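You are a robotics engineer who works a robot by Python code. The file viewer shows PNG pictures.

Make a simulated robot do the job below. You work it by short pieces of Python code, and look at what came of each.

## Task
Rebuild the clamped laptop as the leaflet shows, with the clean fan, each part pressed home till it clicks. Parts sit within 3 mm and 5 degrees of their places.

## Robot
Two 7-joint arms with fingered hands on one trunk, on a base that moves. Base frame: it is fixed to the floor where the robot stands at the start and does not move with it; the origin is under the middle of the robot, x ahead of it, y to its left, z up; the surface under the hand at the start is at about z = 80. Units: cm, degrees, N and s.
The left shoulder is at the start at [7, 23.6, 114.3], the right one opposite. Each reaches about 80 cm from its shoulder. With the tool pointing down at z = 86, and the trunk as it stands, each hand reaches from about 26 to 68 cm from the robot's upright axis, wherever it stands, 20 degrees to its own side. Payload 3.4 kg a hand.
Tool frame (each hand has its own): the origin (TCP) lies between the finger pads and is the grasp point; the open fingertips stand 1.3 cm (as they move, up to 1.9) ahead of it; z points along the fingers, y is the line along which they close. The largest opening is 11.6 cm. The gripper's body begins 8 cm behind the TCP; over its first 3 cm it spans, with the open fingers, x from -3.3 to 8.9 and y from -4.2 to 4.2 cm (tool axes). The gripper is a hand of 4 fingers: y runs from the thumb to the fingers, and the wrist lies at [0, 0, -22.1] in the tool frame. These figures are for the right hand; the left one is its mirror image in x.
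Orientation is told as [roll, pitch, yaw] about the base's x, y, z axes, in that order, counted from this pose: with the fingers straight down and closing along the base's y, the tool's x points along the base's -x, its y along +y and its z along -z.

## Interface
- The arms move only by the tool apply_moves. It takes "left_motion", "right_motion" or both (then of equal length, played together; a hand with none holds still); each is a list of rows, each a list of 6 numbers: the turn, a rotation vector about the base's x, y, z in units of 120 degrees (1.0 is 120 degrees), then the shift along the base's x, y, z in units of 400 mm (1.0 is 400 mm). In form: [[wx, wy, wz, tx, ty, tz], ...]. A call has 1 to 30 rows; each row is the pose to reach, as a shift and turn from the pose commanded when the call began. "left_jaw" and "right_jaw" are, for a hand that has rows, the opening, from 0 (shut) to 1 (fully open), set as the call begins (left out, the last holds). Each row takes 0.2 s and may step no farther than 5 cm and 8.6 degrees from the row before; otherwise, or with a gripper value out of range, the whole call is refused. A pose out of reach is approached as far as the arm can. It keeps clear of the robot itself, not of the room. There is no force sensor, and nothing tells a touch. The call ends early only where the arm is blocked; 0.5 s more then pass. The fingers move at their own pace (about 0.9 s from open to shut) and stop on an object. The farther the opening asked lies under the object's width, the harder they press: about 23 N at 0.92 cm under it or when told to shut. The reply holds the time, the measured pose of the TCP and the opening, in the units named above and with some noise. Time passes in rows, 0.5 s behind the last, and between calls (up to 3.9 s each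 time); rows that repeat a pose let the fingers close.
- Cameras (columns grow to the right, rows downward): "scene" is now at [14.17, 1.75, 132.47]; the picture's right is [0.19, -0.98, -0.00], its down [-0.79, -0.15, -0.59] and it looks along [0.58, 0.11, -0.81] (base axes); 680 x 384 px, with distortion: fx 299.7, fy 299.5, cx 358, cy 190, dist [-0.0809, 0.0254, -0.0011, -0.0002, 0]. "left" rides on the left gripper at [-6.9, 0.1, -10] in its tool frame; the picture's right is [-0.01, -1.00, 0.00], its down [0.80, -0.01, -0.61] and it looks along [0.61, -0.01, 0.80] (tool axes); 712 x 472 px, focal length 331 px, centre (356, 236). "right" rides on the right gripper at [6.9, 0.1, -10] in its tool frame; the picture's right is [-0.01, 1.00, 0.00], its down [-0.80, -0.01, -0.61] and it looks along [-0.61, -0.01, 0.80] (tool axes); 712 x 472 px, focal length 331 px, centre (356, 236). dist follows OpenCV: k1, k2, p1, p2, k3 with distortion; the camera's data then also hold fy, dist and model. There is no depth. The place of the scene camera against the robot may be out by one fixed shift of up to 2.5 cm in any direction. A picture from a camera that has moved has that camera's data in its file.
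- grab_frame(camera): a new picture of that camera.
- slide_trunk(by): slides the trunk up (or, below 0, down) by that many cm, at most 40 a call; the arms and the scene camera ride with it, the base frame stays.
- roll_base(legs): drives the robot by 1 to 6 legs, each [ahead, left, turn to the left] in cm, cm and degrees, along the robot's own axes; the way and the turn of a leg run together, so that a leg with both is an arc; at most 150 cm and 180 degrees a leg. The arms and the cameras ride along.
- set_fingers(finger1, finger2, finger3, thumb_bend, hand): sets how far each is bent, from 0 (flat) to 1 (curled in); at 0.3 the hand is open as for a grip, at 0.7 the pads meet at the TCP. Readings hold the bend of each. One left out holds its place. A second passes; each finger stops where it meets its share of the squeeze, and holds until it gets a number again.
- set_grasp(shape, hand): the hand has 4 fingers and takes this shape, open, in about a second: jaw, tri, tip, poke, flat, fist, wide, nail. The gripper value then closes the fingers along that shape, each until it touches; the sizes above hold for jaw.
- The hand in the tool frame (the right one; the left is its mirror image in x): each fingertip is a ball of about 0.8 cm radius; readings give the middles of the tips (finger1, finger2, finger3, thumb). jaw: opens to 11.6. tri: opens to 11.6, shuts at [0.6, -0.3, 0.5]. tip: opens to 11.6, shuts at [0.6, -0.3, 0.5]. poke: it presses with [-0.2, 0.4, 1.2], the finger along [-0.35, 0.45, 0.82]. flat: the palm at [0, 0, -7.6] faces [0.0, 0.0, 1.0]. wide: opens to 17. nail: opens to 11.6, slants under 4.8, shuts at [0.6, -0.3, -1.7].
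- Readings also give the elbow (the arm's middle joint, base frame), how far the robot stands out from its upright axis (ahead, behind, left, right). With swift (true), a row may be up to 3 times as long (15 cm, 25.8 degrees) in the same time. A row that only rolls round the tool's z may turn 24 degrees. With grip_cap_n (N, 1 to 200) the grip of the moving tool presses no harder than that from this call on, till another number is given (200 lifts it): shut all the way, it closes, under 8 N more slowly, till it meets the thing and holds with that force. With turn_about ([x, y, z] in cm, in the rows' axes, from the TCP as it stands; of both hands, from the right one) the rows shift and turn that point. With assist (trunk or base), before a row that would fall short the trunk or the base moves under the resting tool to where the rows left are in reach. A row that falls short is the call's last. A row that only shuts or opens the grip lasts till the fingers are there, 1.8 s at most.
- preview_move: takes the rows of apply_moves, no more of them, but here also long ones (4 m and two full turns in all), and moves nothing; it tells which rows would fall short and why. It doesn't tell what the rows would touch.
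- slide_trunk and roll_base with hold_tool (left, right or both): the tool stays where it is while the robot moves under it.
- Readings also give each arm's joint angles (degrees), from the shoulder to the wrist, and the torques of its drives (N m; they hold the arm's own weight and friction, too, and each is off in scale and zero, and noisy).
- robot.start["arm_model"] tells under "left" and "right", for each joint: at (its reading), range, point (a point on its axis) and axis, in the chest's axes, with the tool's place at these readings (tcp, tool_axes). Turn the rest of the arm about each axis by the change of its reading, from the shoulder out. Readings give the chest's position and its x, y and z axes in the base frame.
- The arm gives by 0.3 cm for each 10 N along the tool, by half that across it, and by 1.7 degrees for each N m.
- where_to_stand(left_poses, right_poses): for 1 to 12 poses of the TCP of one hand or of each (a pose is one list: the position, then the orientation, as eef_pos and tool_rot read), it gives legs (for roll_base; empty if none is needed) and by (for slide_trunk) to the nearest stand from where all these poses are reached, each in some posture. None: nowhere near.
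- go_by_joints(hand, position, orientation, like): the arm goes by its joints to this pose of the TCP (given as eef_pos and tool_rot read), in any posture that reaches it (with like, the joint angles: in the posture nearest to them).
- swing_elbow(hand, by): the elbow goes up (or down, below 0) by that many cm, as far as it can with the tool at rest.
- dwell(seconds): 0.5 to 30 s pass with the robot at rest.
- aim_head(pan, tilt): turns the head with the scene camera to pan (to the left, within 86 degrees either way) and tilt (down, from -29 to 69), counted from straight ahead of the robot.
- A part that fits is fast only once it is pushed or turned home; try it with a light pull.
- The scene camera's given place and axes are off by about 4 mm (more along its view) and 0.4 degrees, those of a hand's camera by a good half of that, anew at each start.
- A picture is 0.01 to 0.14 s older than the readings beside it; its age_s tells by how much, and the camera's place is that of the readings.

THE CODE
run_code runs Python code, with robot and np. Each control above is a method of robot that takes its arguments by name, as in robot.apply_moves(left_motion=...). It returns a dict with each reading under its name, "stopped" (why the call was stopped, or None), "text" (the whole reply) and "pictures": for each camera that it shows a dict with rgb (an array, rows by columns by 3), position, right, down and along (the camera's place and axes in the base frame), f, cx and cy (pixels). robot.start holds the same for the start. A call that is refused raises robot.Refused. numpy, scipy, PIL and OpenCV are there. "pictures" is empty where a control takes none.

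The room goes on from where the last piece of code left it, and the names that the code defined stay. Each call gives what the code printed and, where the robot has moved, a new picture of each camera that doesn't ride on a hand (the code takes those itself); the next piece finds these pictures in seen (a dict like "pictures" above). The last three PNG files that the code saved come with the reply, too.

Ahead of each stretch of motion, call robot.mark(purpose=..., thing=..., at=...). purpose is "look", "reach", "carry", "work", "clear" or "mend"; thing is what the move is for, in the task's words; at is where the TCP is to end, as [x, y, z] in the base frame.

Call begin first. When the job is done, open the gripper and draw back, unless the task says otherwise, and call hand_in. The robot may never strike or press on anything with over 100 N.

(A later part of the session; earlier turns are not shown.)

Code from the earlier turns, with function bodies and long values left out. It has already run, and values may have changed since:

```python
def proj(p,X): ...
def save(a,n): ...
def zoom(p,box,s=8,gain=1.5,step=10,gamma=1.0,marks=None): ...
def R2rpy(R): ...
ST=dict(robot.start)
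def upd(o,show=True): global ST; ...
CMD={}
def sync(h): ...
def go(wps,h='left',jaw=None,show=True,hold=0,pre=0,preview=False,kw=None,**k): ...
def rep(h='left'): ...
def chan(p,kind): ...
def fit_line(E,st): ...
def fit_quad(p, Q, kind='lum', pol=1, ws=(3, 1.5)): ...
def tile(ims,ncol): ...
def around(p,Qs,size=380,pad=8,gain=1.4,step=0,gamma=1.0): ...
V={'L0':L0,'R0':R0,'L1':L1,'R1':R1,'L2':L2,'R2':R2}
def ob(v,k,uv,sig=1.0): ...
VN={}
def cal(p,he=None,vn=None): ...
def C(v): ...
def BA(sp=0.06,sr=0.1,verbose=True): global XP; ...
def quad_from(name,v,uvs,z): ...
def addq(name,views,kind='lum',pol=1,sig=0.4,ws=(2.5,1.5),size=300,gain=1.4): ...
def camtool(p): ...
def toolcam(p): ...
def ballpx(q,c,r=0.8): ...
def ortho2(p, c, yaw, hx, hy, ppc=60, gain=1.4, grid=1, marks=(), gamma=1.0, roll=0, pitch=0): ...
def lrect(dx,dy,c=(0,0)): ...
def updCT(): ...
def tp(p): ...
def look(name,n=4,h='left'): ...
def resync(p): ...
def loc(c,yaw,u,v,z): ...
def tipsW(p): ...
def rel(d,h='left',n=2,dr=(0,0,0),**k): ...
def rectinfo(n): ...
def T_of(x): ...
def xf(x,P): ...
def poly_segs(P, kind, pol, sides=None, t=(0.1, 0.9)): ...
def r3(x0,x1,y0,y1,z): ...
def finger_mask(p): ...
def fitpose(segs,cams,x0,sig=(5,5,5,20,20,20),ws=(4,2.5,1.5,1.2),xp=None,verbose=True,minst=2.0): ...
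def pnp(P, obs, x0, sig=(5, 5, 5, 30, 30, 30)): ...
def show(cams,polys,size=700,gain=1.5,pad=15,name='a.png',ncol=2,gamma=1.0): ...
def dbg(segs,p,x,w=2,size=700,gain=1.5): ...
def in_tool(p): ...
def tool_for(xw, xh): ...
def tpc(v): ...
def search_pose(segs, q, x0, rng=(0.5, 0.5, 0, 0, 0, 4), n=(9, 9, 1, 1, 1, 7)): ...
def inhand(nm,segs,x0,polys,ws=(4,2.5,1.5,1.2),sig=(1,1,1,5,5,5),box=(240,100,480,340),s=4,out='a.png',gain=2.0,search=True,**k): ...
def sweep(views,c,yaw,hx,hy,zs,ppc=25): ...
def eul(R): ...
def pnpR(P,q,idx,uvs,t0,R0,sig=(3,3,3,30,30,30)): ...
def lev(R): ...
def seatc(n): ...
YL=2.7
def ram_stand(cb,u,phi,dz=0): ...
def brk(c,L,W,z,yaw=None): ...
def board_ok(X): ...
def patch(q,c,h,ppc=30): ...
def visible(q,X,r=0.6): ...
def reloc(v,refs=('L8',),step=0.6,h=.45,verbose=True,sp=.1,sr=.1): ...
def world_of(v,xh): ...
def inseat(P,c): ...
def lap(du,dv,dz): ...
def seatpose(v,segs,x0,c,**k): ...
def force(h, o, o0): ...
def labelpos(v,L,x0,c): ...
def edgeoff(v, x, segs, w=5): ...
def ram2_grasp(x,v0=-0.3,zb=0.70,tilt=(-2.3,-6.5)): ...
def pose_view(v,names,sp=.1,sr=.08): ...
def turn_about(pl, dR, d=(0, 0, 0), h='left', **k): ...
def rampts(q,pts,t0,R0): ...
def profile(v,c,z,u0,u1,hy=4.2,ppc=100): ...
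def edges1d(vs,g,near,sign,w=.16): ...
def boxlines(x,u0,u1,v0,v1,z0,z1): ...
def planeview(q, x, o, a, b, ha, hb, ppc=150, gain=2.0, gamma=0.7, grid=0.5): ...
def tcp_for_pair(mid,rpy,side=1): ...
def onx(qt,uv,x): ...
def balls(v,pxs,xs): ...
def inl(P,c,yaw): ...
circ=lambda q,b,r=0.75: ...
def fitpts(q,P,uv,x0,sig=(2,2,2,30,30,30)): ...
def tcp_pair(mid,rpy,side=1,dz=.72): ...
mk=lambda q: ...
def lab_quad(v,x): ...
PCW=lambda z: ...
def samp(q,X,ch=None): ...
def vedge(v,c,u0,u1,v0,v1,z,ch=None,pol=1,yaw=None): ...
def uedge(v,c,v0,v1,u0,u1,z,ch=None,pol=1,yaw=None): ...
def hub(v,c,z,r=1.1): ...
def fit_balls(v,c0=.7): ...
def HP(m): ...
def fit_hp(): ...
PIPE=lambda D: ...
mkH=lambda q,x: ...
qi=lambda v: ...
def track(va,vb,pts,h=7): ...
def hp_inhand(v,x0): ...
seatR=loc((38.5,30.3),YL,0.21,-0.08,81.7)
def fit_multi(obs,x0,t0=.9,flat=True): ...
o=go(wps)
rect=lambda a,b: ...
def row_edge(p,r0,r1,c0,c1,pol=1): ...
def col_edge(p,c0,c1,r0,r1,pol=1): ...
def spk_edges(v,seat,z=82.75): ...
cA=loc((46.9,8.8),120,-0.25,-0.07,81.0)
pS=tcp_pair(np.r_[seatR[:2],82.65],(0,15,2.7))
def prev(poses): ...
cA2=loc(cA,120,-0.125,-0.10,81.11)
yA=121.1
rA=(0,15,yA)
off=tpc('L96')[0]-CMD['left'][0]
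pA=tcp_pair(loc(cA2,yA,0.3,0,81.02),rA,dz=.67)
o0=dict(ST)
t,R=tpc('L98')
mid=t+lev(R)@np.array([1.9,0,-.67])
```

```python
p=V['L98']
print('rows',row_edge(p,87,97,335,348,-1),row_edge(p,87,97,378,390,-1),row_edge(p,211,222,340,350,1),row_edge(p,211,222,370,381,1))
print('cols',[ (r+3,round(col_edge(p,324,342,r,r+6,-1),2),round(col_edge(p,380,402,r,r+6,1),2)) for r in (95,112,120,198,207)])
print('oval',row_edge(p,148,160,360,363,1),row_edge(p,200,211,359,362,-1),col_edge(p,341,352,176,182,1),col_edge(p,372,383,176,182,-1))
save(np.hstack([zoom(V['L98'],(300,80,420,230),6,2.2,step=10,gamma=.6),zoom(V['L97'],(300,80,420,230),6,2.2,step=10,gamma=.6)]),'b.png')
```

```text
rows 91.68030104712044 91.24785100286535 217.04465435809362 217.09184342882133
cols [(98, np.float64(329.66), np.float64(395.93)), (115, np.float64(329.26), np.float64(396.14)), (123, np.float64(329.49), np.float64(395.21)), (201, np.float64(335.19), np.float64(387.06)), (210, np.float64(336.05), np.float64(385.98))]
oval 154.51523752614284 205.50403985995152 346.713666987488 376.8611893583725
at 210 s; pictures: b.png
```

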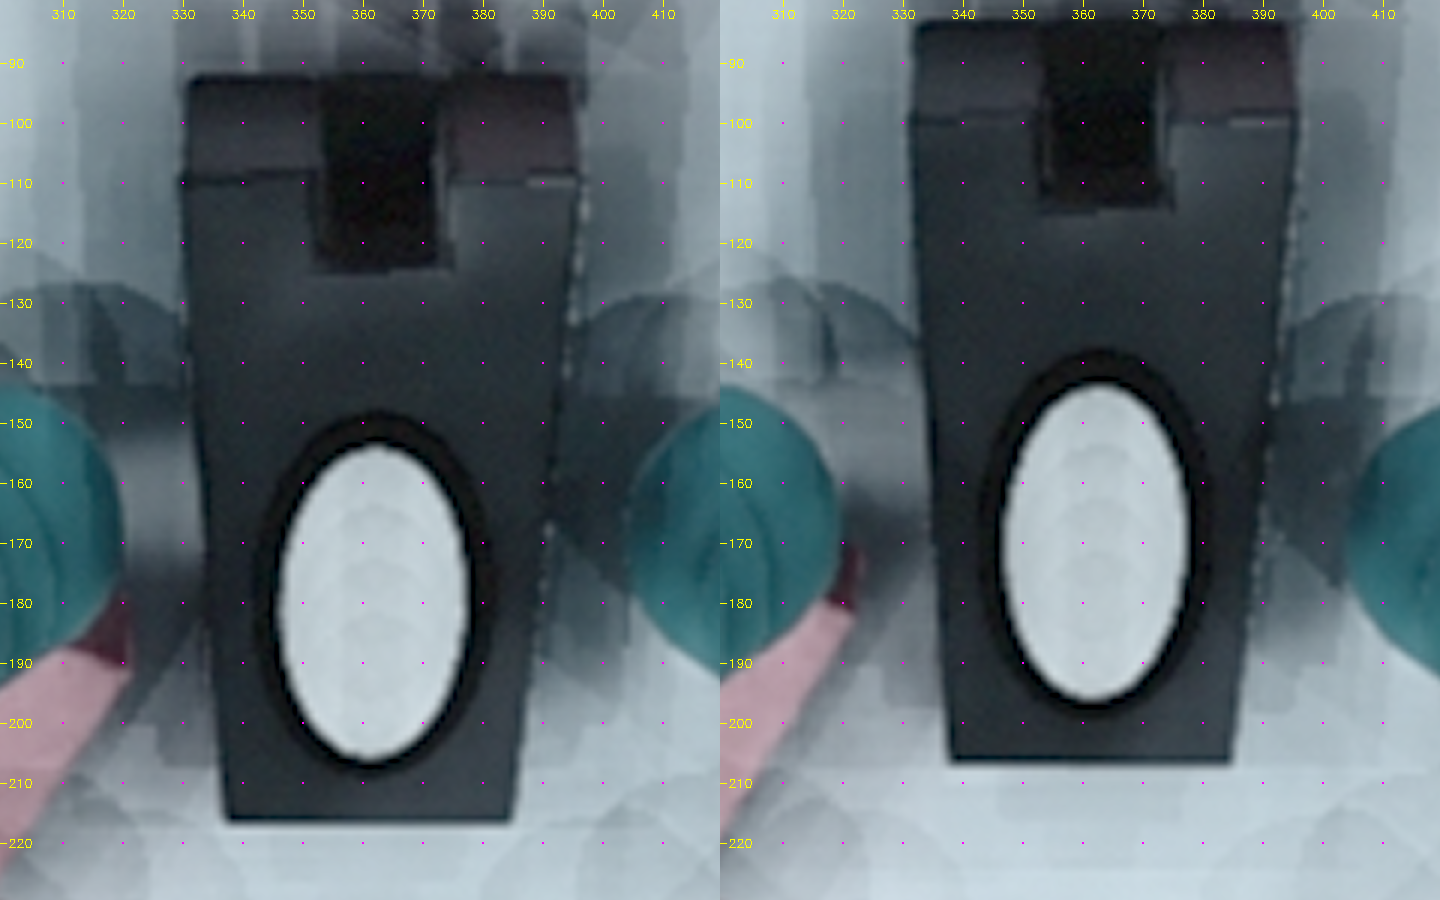

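```python
P6=[[2.4,.985,0],[2.4,-.985,0],[-2.4,.985,0],[-2.4,-.985,0],[2.4,.985,-.9],[2.4,-.985,-.9]]
uv=[[328.9,109.3],[396.5,109.4],[336.4,217.0],[385.5,217.1],[330.0,91.7],[395.4,91.2]]
xA=fitpts(C('L98'),P6,uv,np.r_[cA2,0,0,yA],sig=(1,1,1,.2,.2,3))
t,R=tpc('L98'); mid=t+lev(R)@np.array([1.9,0,-.67]); print(mid.round(2), inl(mid,xA,xA[5]).round(2))
# the same kind of fit for speaker B when the tips touched the tray
save(np.hstack([zoom(V['L88'],(300,130,420,280),6,2.2,step=10,gamma=.6),zoom(V['L89'],(300,130,420,280),6,2.2,step=10,gamma=.6)]),'b.png')
# ball outlines
def ring(q,c,r):
    d=c-q['position']; d/=np.linalg.norm(d); a=np.cross(d,[0,0,1]); a/=np.linalg.norm(a); b=np.cross(d,a); th=np.linspace(0,2*np.pi,40)[:,None]
    return proj(q,c+r*(np.cos(th)*a+np.sin(th)*b))
qt=in_tool(V['L98'])
save(zoom(V['L98'],(250,120,470,300),6,1.6,step=10,gamma=.6,marks=[ring(qt,np.array([x,y,-.67]),.77) for x,y in [(1.9,2.31),(1.9,-2.2),(-1.9,2.27),(-1.9,-2.16)]]),'a.png')
```

```text
[ 47.07   8.68  81.27  -0.01  -0.13 121.31] rms 0.78
[46.98  8.83 81.17] [[ 0.18  0.   81.17]]
at 210 s; pictures: b.png, a.png
```

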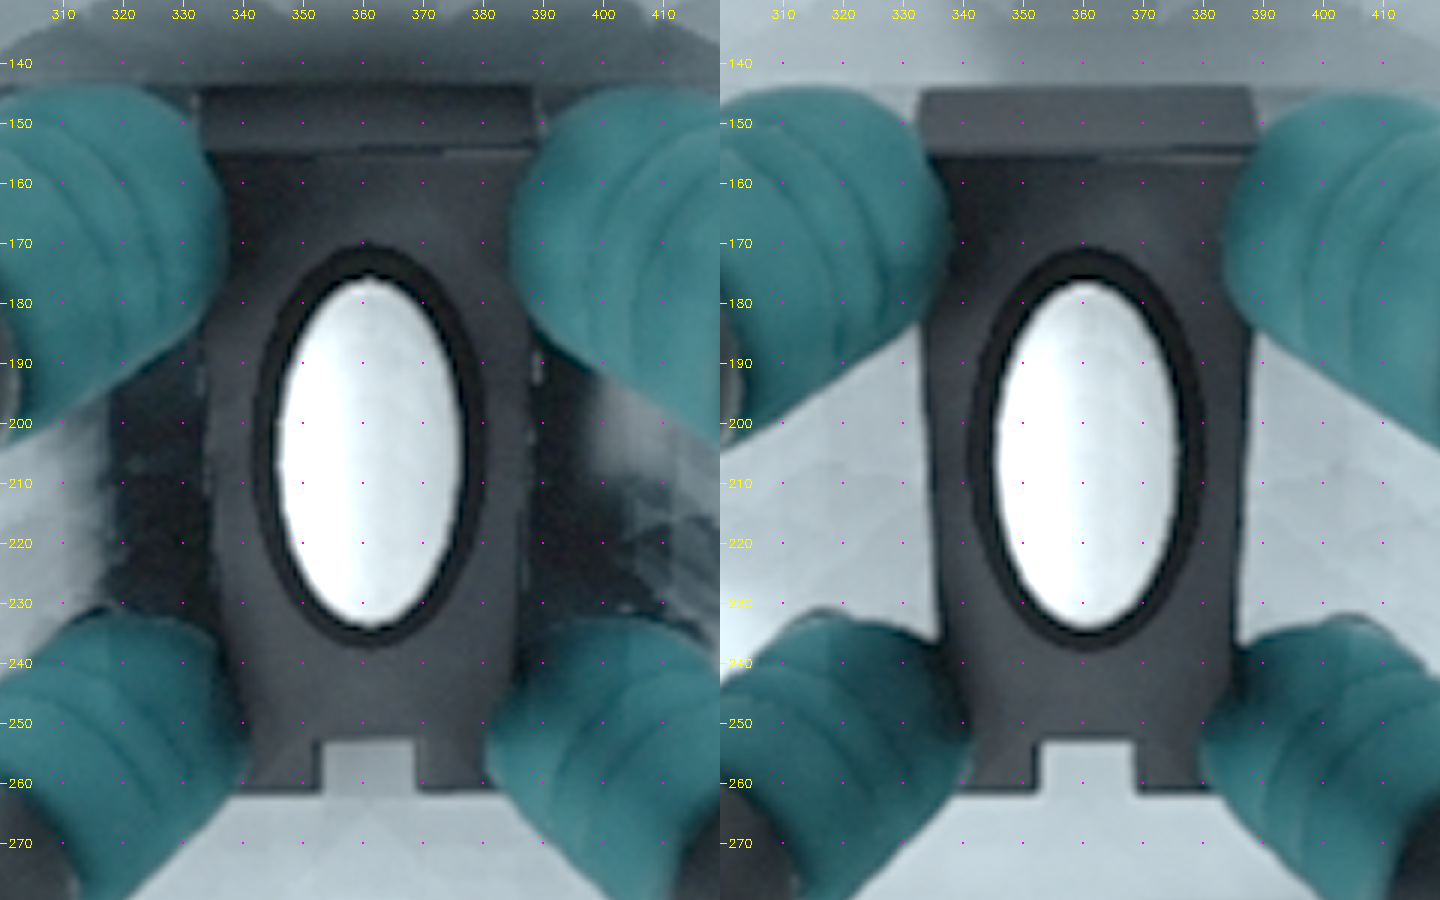

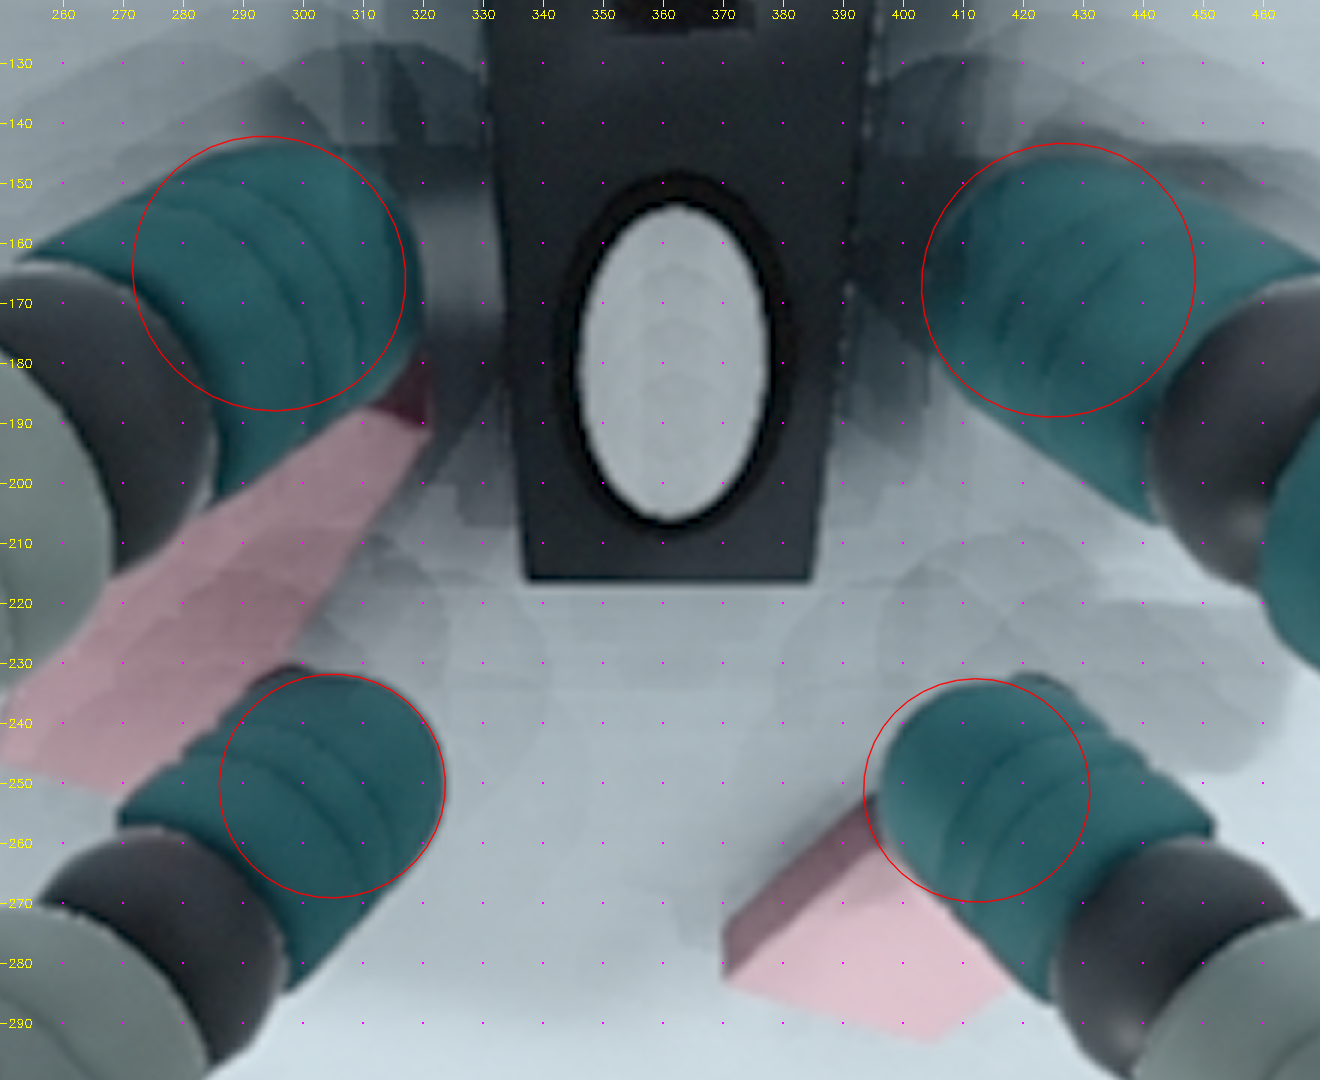

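```python
p0,R0=CMD['left']
go([(p0+[0,0,0.17],R2rpy(R0))],n=1,hold=3,ease=False,jaw=0,kw=dict(grip_cap_n=12))
look('L99'); print(force('left',ST,o0))
save(np.hstack([zoom(V['L98'],(300,80,420,280),5,2,step=10,gamma=.6),zoom(V['L99'],(300,80,420,280),5,2,step=10,gamma=.6)]),'b.png')
```

```text
t 211.6 stop None | pos [47.77, 7.5, 82.26] [0.0, 14.8, 120.7] err [-0.17 -0.07  0.03] w 1.42 
   q [94.5, 58.7, -116.9, 129.5, -107.5, 56.5, 105.1] tau [6.27, 0.69, 5.28, 2.43, 0.07, -0.28, -0.24] 
   bend [0.63, 0.71, 0.69, 0.63] tips [[-1.85, 1.84, 0.45], [1.89, 0.64, 0.39], [1.87, -0.9, 0.42], [-1.77, -1.67, 0.48]]
L99 cam-derived tcp [47.85  7.53 82.1 ] [  0.    14.72 120.72] cmd [47.94  7.57 82.23] [  0.   15.  121.1]
[ 0.1 -1.3  0.1]
at 212 s; pictures: scene, b.png
```

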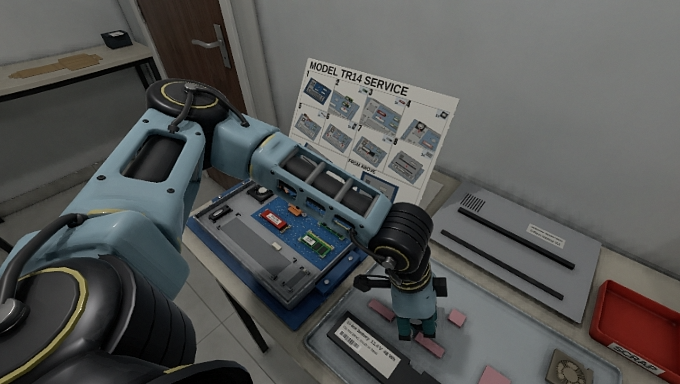

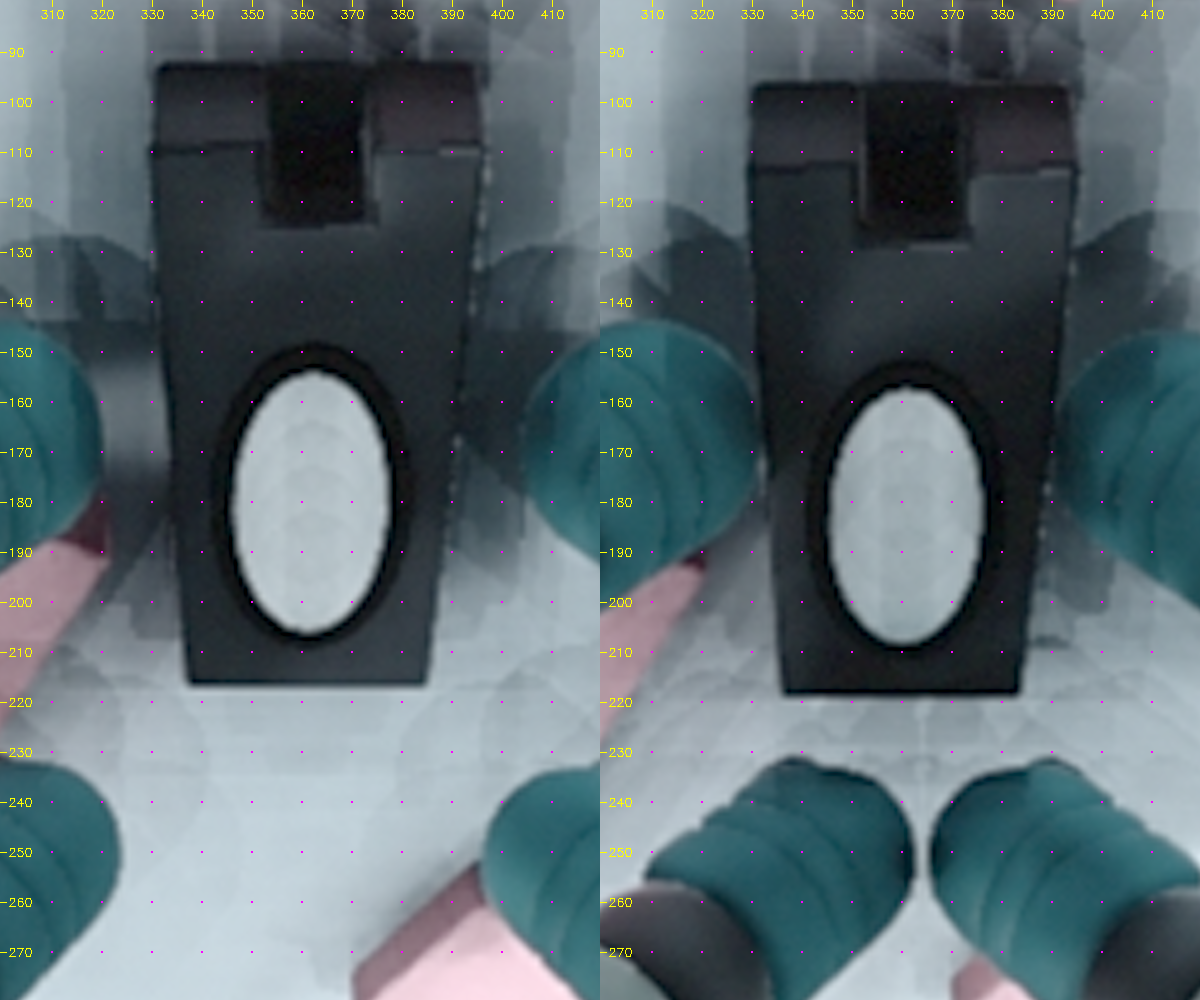

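```python
look('L100')
o=robot.grab_frame('left'); print(o['text'][:1500])
save(np.hstack([zoom(V['L99'],(300,80,420,280),5,2,step=10,gamma=.6),zoom(V['L100'],(300,80,420,280),5,2,step=10,gamma=.6)]),'b.png')
```

```text
L100 cam-derived tcp [47.85  7.53 82.1 ] [  0.    14.72 120.72] cmd [47.94  7.57 82.23] [  0.   15.  121.1]
Traceback (most recent call last):
  File "code177", line 2, in <module>
    o=robot.grab_frame('left'); print(o['text'][:1500])
TypeError: Robot.__getattr__.<locals>.call() takes 0 positional arguments but 1 was given
at 212 s; pictures: none, as the robot has not moved
```

```python
o=robot.grab_frame(camera='left'); print(o['text'][:1200])
save(np.hstack([zoom(V['L99'],(300,80,420,280),5,2,step=10,gamma=.6),zoom(V['L100'],(300,80,420,280),5,2,step=10,gamma=.6)]),'b.png')
```

```text
taken
at 212 s; pictures: b.png
```

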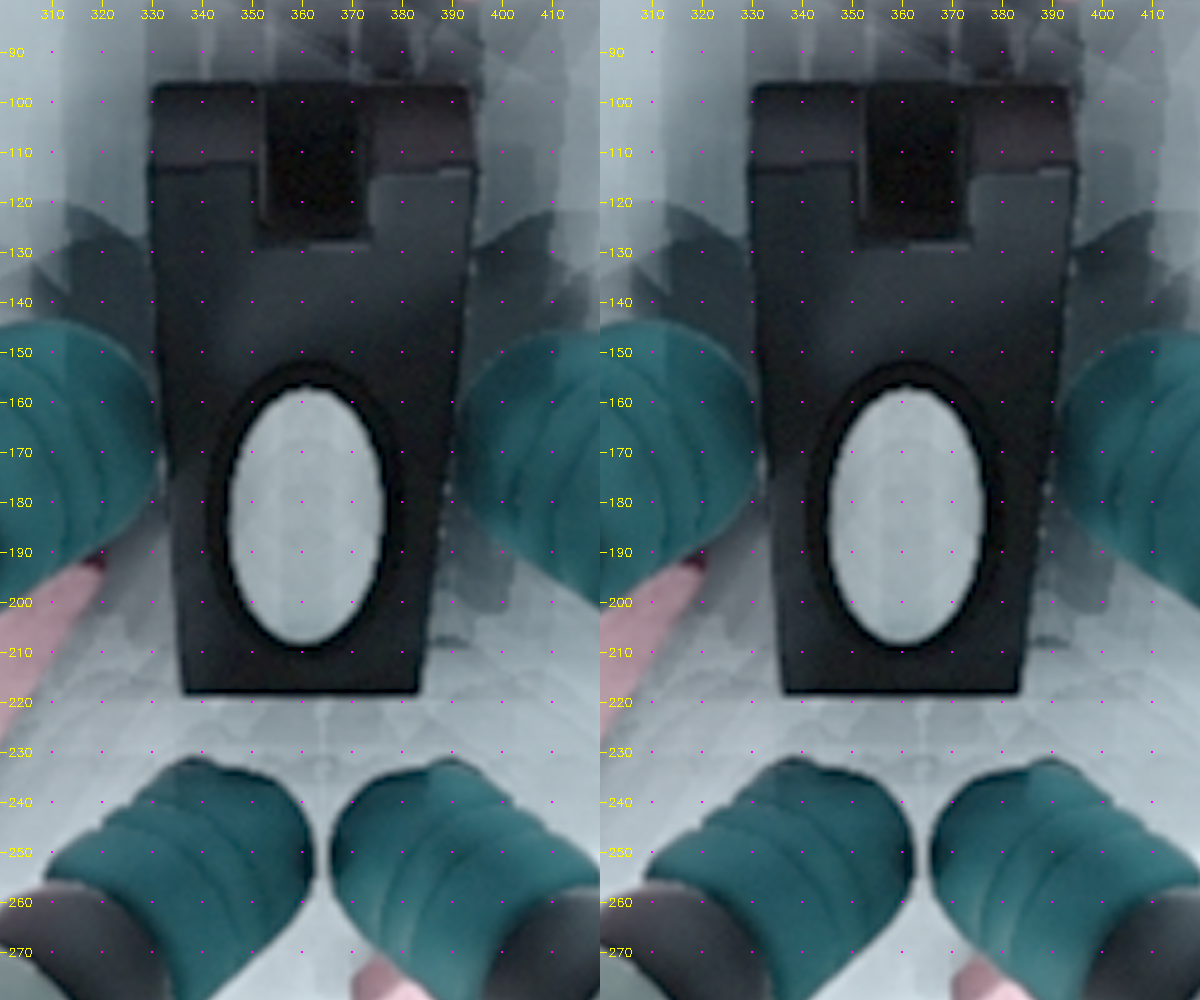

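```python
upd(robot.dwell(seconds=0.5),False); rep('left')
look('L100'); print(force('left',ST,o0))
save(np.hstack([zoom(V['L99'],(300,80,420,280),5,2,step=10,gamma=.6),zoom(V['L100'],(300,80,420,280),5,2,step=10,gamma=.6)]),'b.png')
```

```text
t 212.1 stop None | pos [47.77, 7.5, 82.22] [0.0, 14.8, 120.8] err [-0.17 -0.07 -0.01] w 1.33 
   q [94.5, 58.7, -116.9, 129.5, -107.6, 56.4, 105.1] tau [6.88, 0.47, 5.62, 2.53, 0.08, -0.31, -0.24] 
   bend [0.64, 0.72, 0.7, 0.64] tips [[-1.87, 1.74, 0.37], [1.97, 0.43, 0.47], [1.9, -0.81, 0.33], [-1.75, -1.48, 0.38]]
L100 cam-derived tcp [47.84  7.53 82.07] [  0.04  14.74 120.74] cmd [47.94  7.57 82.23] [  0.   15.  121.1]
[ 0.2 -1.3 -1.5]
at 212 s; pictures: scene, b.png
```

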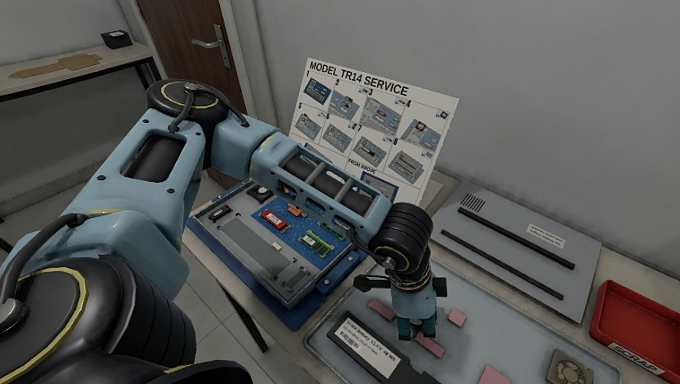

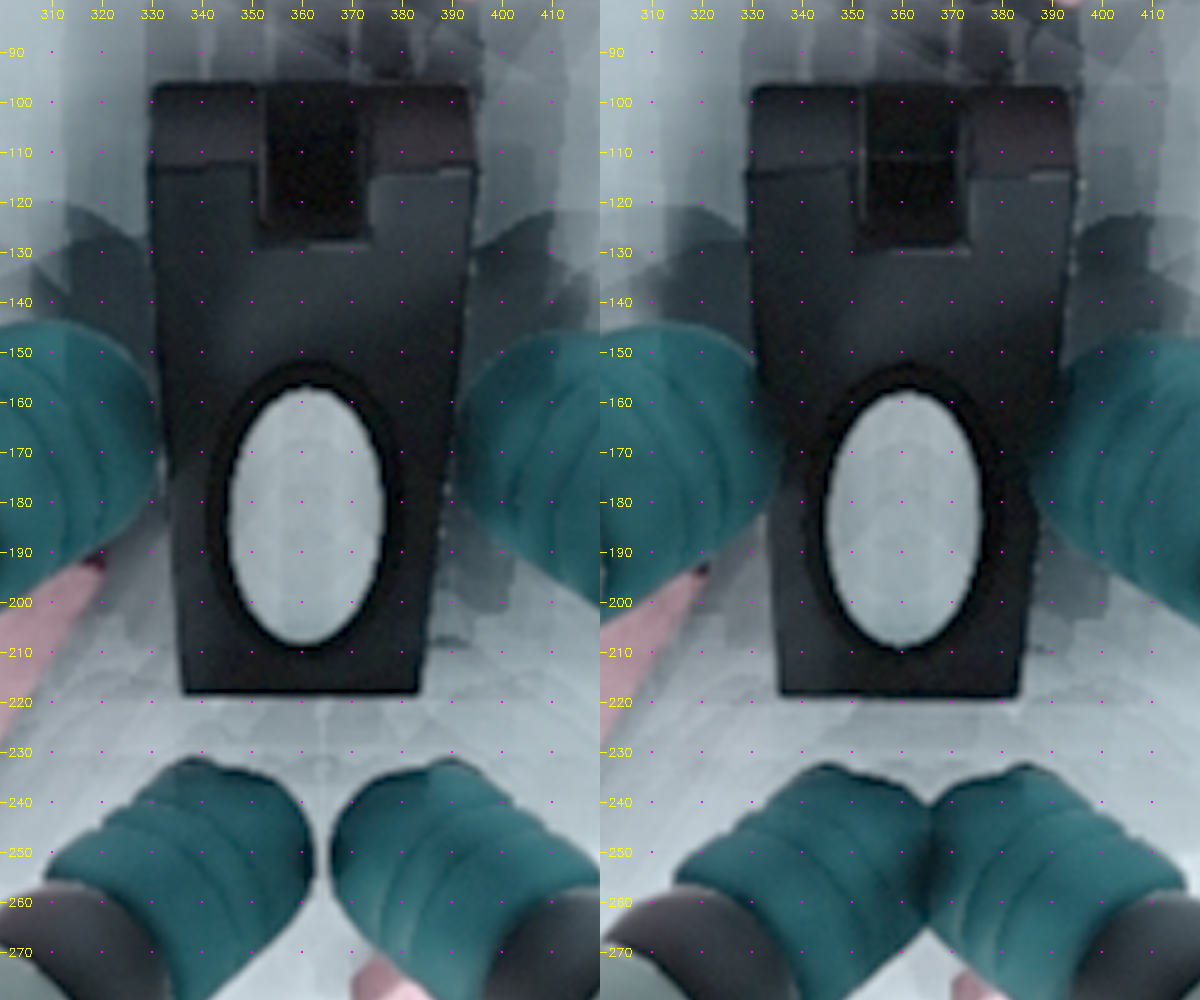

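```python
robot.mark(purpose='carry',thing='speaker',at=[float(x) for x in pS])
p0,R0=CMD['left']
go([(p0+[0,0,3],R2rpy(R0))],n=5,pre=1)
look('L101')
save(np.hstack([zoom(V['L100'],(300,80,420,280),5,2,step=10,gamma=.6),zoom(V['L101'],(300,80,420,280),5,2,step=10,gamma=.6)]),'b.png')
```

```text
t 213.7 stop None | pos [47.75, 7.52, 85.13] [0.0, 14.9, 120.7] err [-0.19 -0.05 -0.1 ] w 1.35 
   q [97.5, 60.3, -114.1, 131.7, -103.0, 59.9, 104.0] tau [7.17, 0.38, 5.97, 1.94, 0.17, -0.24, -0.28] 
   bend [0.64, 0.72, 0.7, 0.64] tips [[-1.87, 1.74, 0.37], [1.97, 0.43, 0.47], [1.9, -0.81, 0.33], [-1.75, -1.48, 0.38]]
L101 cam-derived tcp [47.93  7.49 85.08] [ -0.08  14.9  120.79] cmd [47.94  7.57 85.23] [  0.   15.  121.1]
at 214 s; pictures: scene, b.png
```

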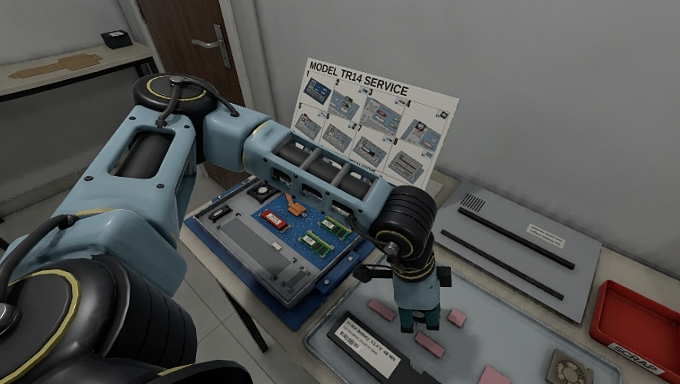

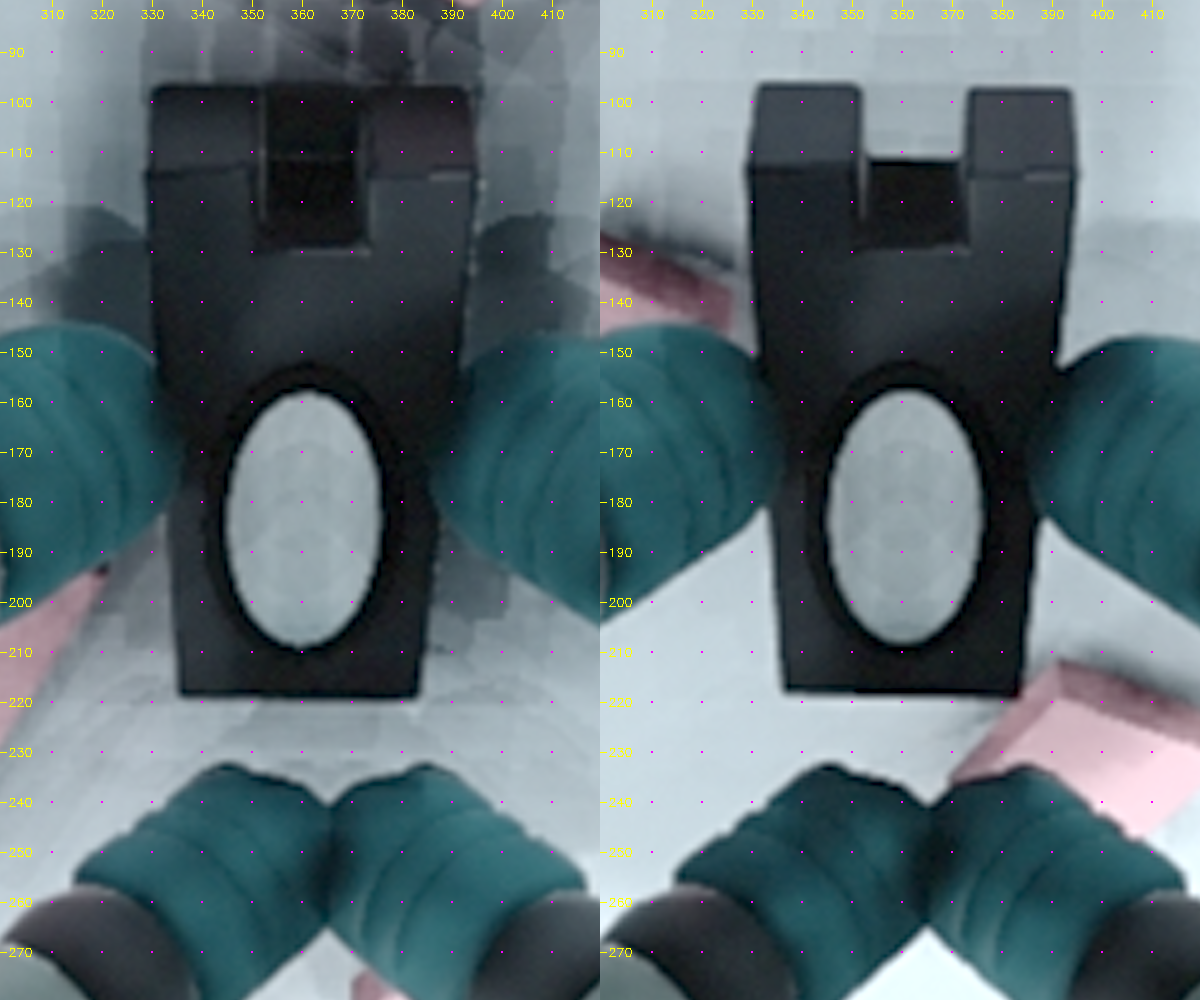

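```python
go([((46,12,88.5),(0,15,100)),((40.5,25,88.8),(0,15,35)),(pS+[0,0,2.2],(0,15,YL))],wmax=7.3)
look('L102')
save(zoom(V['L102'],(0,0,712,472),2,1.3,step=50,gamma=.8),'a.png')
```

```text
t 218.2 stop None | pos [36.9, 30.14, 86.11] [0.1, 15.2, 2.6] err [-0.17 -0.01  0.07] w 1.14 
   q [94.7, 98.0, -107.6, 130.2, -90.3, 93.1, -55.1] tau [2.88, -0.57, 5.79, 2.54, 0.38, 0.05, -0.21] 
   bend [0.65, 0.72, 0.71, 0.64] tips [[-1.89, 1.62, 0.44], [1.97, 0.43, 0.47], [1.91, -0.73, 0.38], [-1.75, -1.48, 0.38]]
L102 cam-derived tcp [36.85 30.08 86.17] [ 0.14 15.25  2.55] cmd [37.07 30.15 86.04] [-0.  15.   2.7]
at 218 s; pictures: scene, a.png
```

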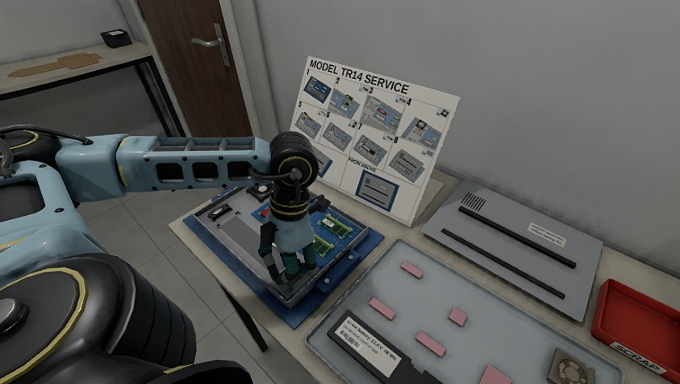

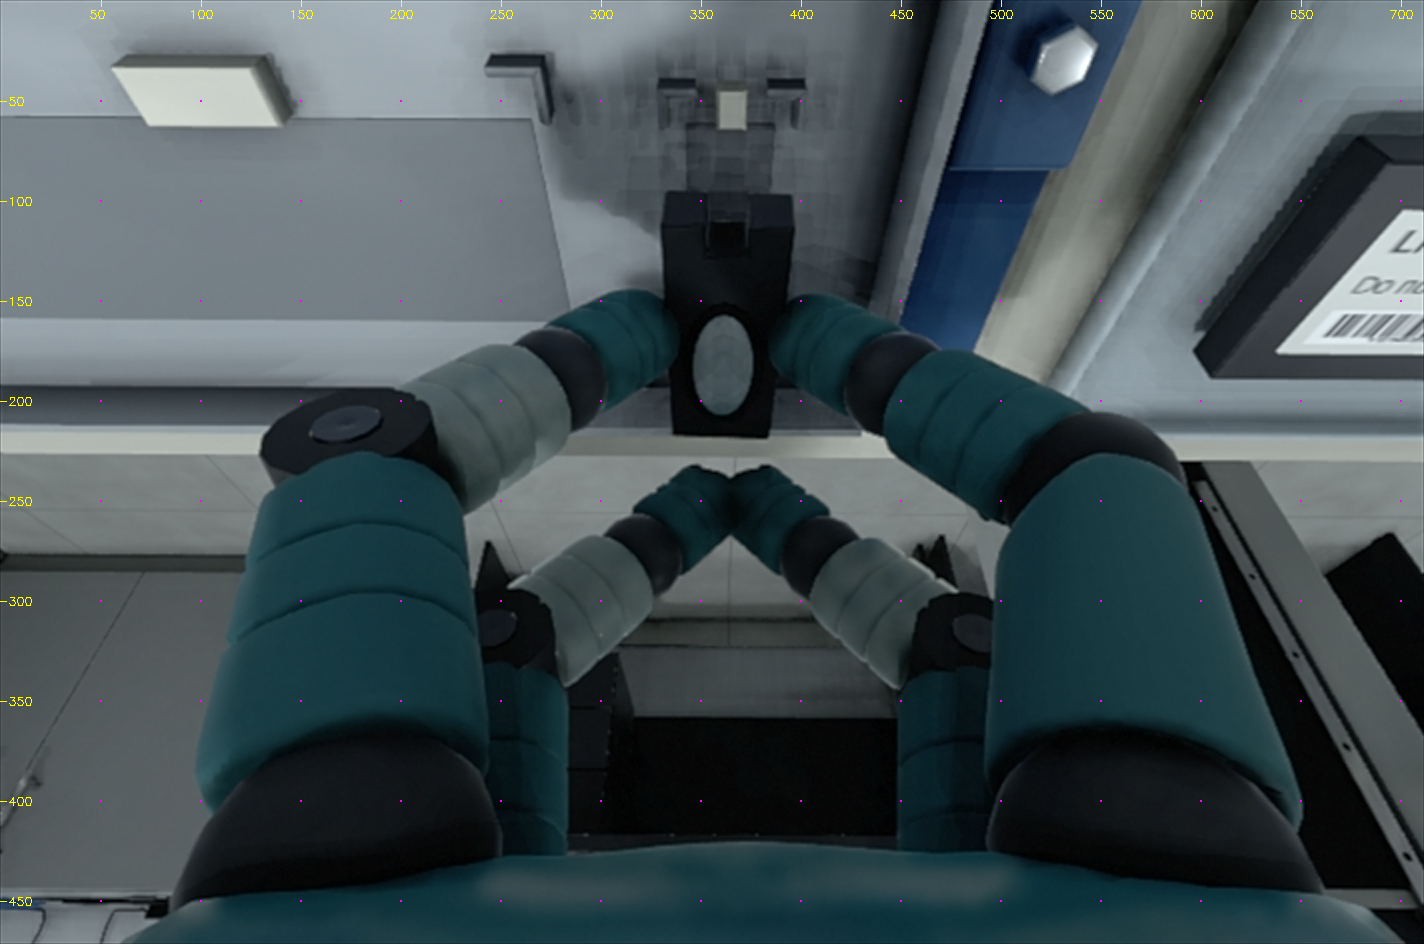

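```python
cands=[k for k in VN if k.startswith('L')]
vis=[]
for k in cands:
    q=C(k); X=np.r_[seatR[:2],82.13]; uv=proj(q,X); d=np.linalg.norm(q['position']-X)
    if (X-q['position'])@q['along']>0 and 20<uv[0]<690 and 10<uv[1]<400: vis.append((k,round(float(d),1),uv.round().tolist()))
print(vis)
ims=[]
for v in ('L102','L8','L64'):
    ims.append(ortho2(C(v),np.r_[seatR[:2],82.13],YL,3.6,2.6,100,1.4,1,[rect(2.4,.985),rect(2.645,1.23)],.8))
save(np.hstack(ims),'a.png')
save(zoom(V['L102'],(310,25,420,230),6,1.8,step=10,gamma=.6),'b.png')
```

```text
[('L0', 45.1, [326.0, 154.0]), ('L1', 50.9, [282.0, 217.0]), ('L8', 22.4, [163.0, 149.0]), ('L21', 21.7, [50.0, 260.0]), ('L22', 20.9, [33.0, 271.0]), ('L23', 20.9, [32.0, 273.0]), ('L24', 20.9, [31.0, 276.0]), ('L26', 20.7, [67.0, 239.0]), ('L27', 20.3, [55.0, 248.0]), ('L28', 21.1, [74.0, 232.0]), ('L35', 16.1, [102.0, 319.0]), ('L36', 15.0, [98.0, 331.0]), ('L38', 15.4, [145.0, 313.0]), ('L39', 15.2, [267.0, 259.0]), ('L40', 15.5, [244.0, 260.0]), ('L41', 17.4, [194.0, 239.0]), ('L42', 16.9, [187.0, 248.0]), ('L43', 17.9, [201.0, 232.0]), ('L59', 25.7, [271.0, 342.0]), ('L60', 24.8, [253.0, 384.0]), ('L61', 24.8, [252.0, 391.0]), ('L62', 26.0, [258.0, 369.0]), ('L63', 25.6, [256.0, 382.0]), ('L64', 26.6, [262.0, 357.0]), ('L69', 35.5, [234.0, 371.0]), ('L83', 26.7, [174.0, 362.0]), ('L84', 26.3, [165.0, 373.0]), ('L85', 27.4, [180.0, 343.0])]
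at 218 s; pictures: a.png, b.png
```

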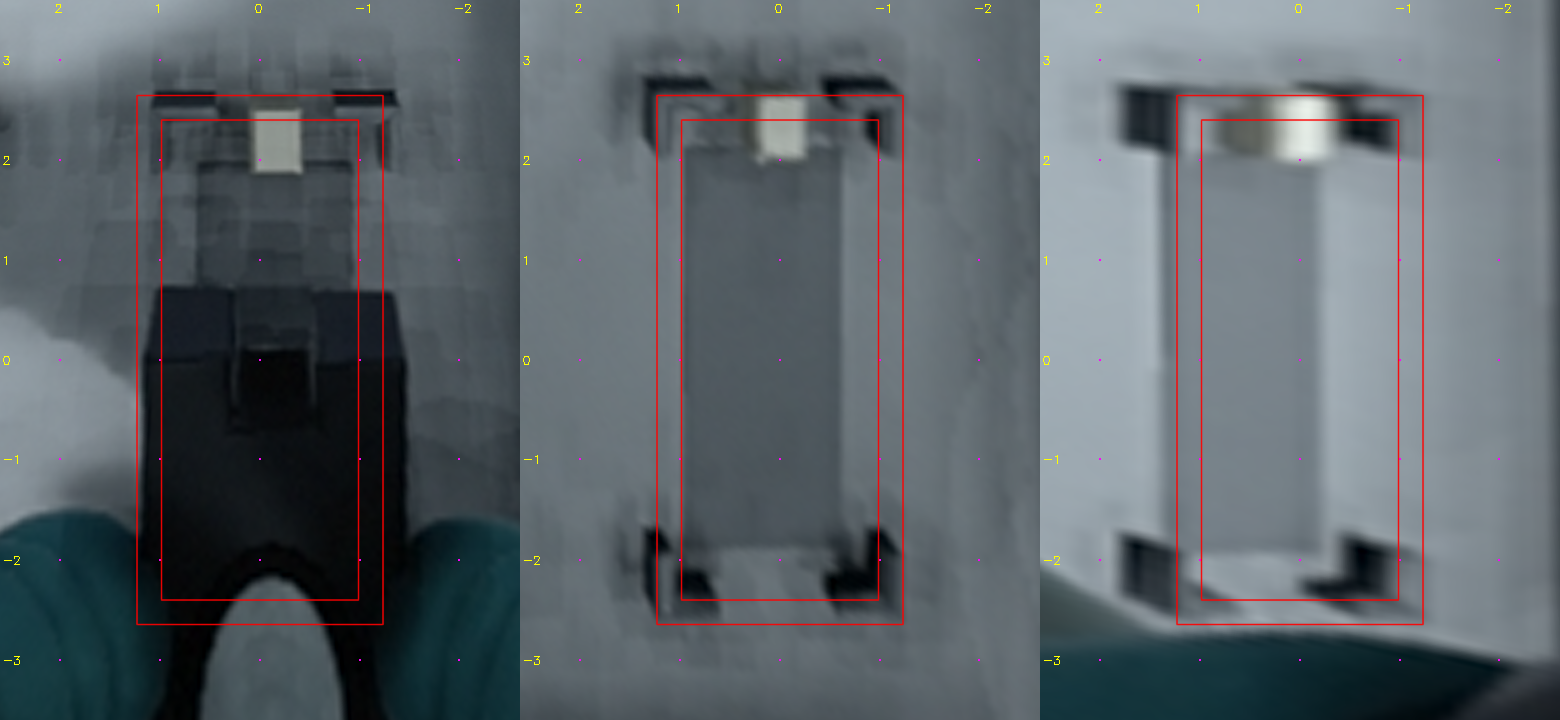

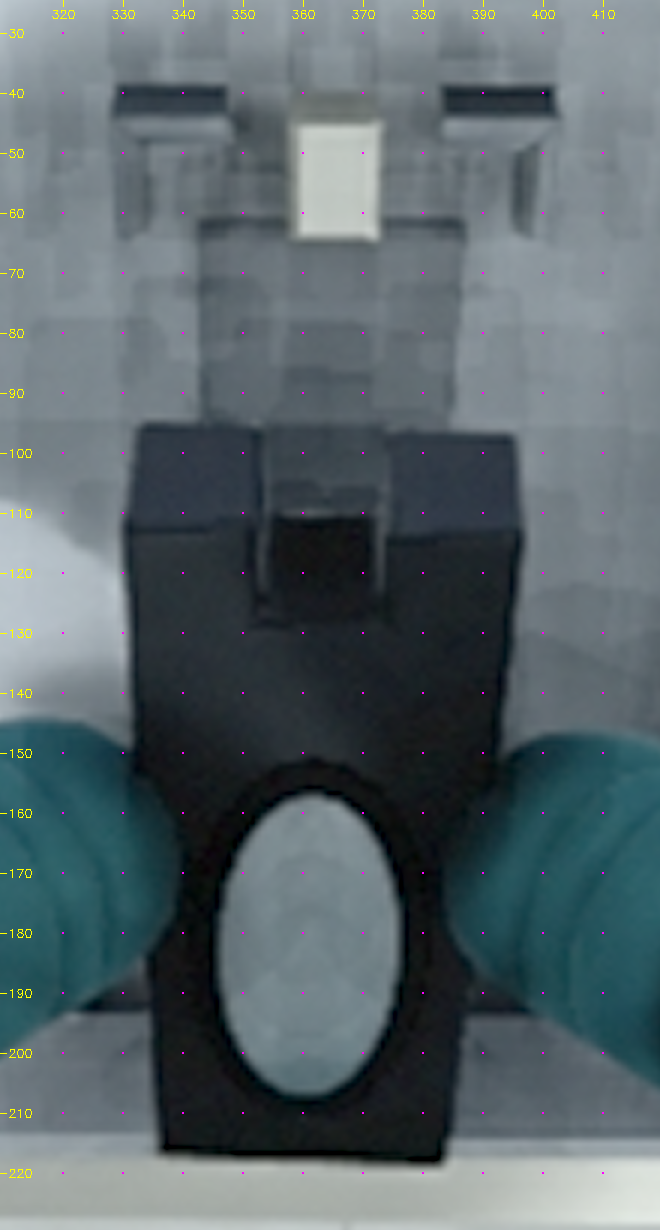

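```python
cB=loc(seatR,YL,-0.3,13.2,81.7); print(cB)
ims=[]
for v in ('L102','L8','L39','L41'):
    ims.append(ortho2(C(v),loc(cB,YL,0,-8.5,82.13),YL,4.5,6.5,58,1.3,1,[],.8))
save(np.vstack([np.hstack(ims[:2]),np.hstack(ims[2:])]),'a.png')
ims=[]
for v in ('L69','L72','L90','L95'):
    ims.append(ortho2(C(v),loc(cB,YL,0,8.5,82.13),YL,4.5,6.5,58,1.3,1,[],.8))
save(np.vstack([np.hstack(ims[:2]),np.hstack(ims[2:])]),'b.png')
```

```text
[37.79206328 43.40119558 81.7       ]
at 218 s; pictures: a.png, b.png
```

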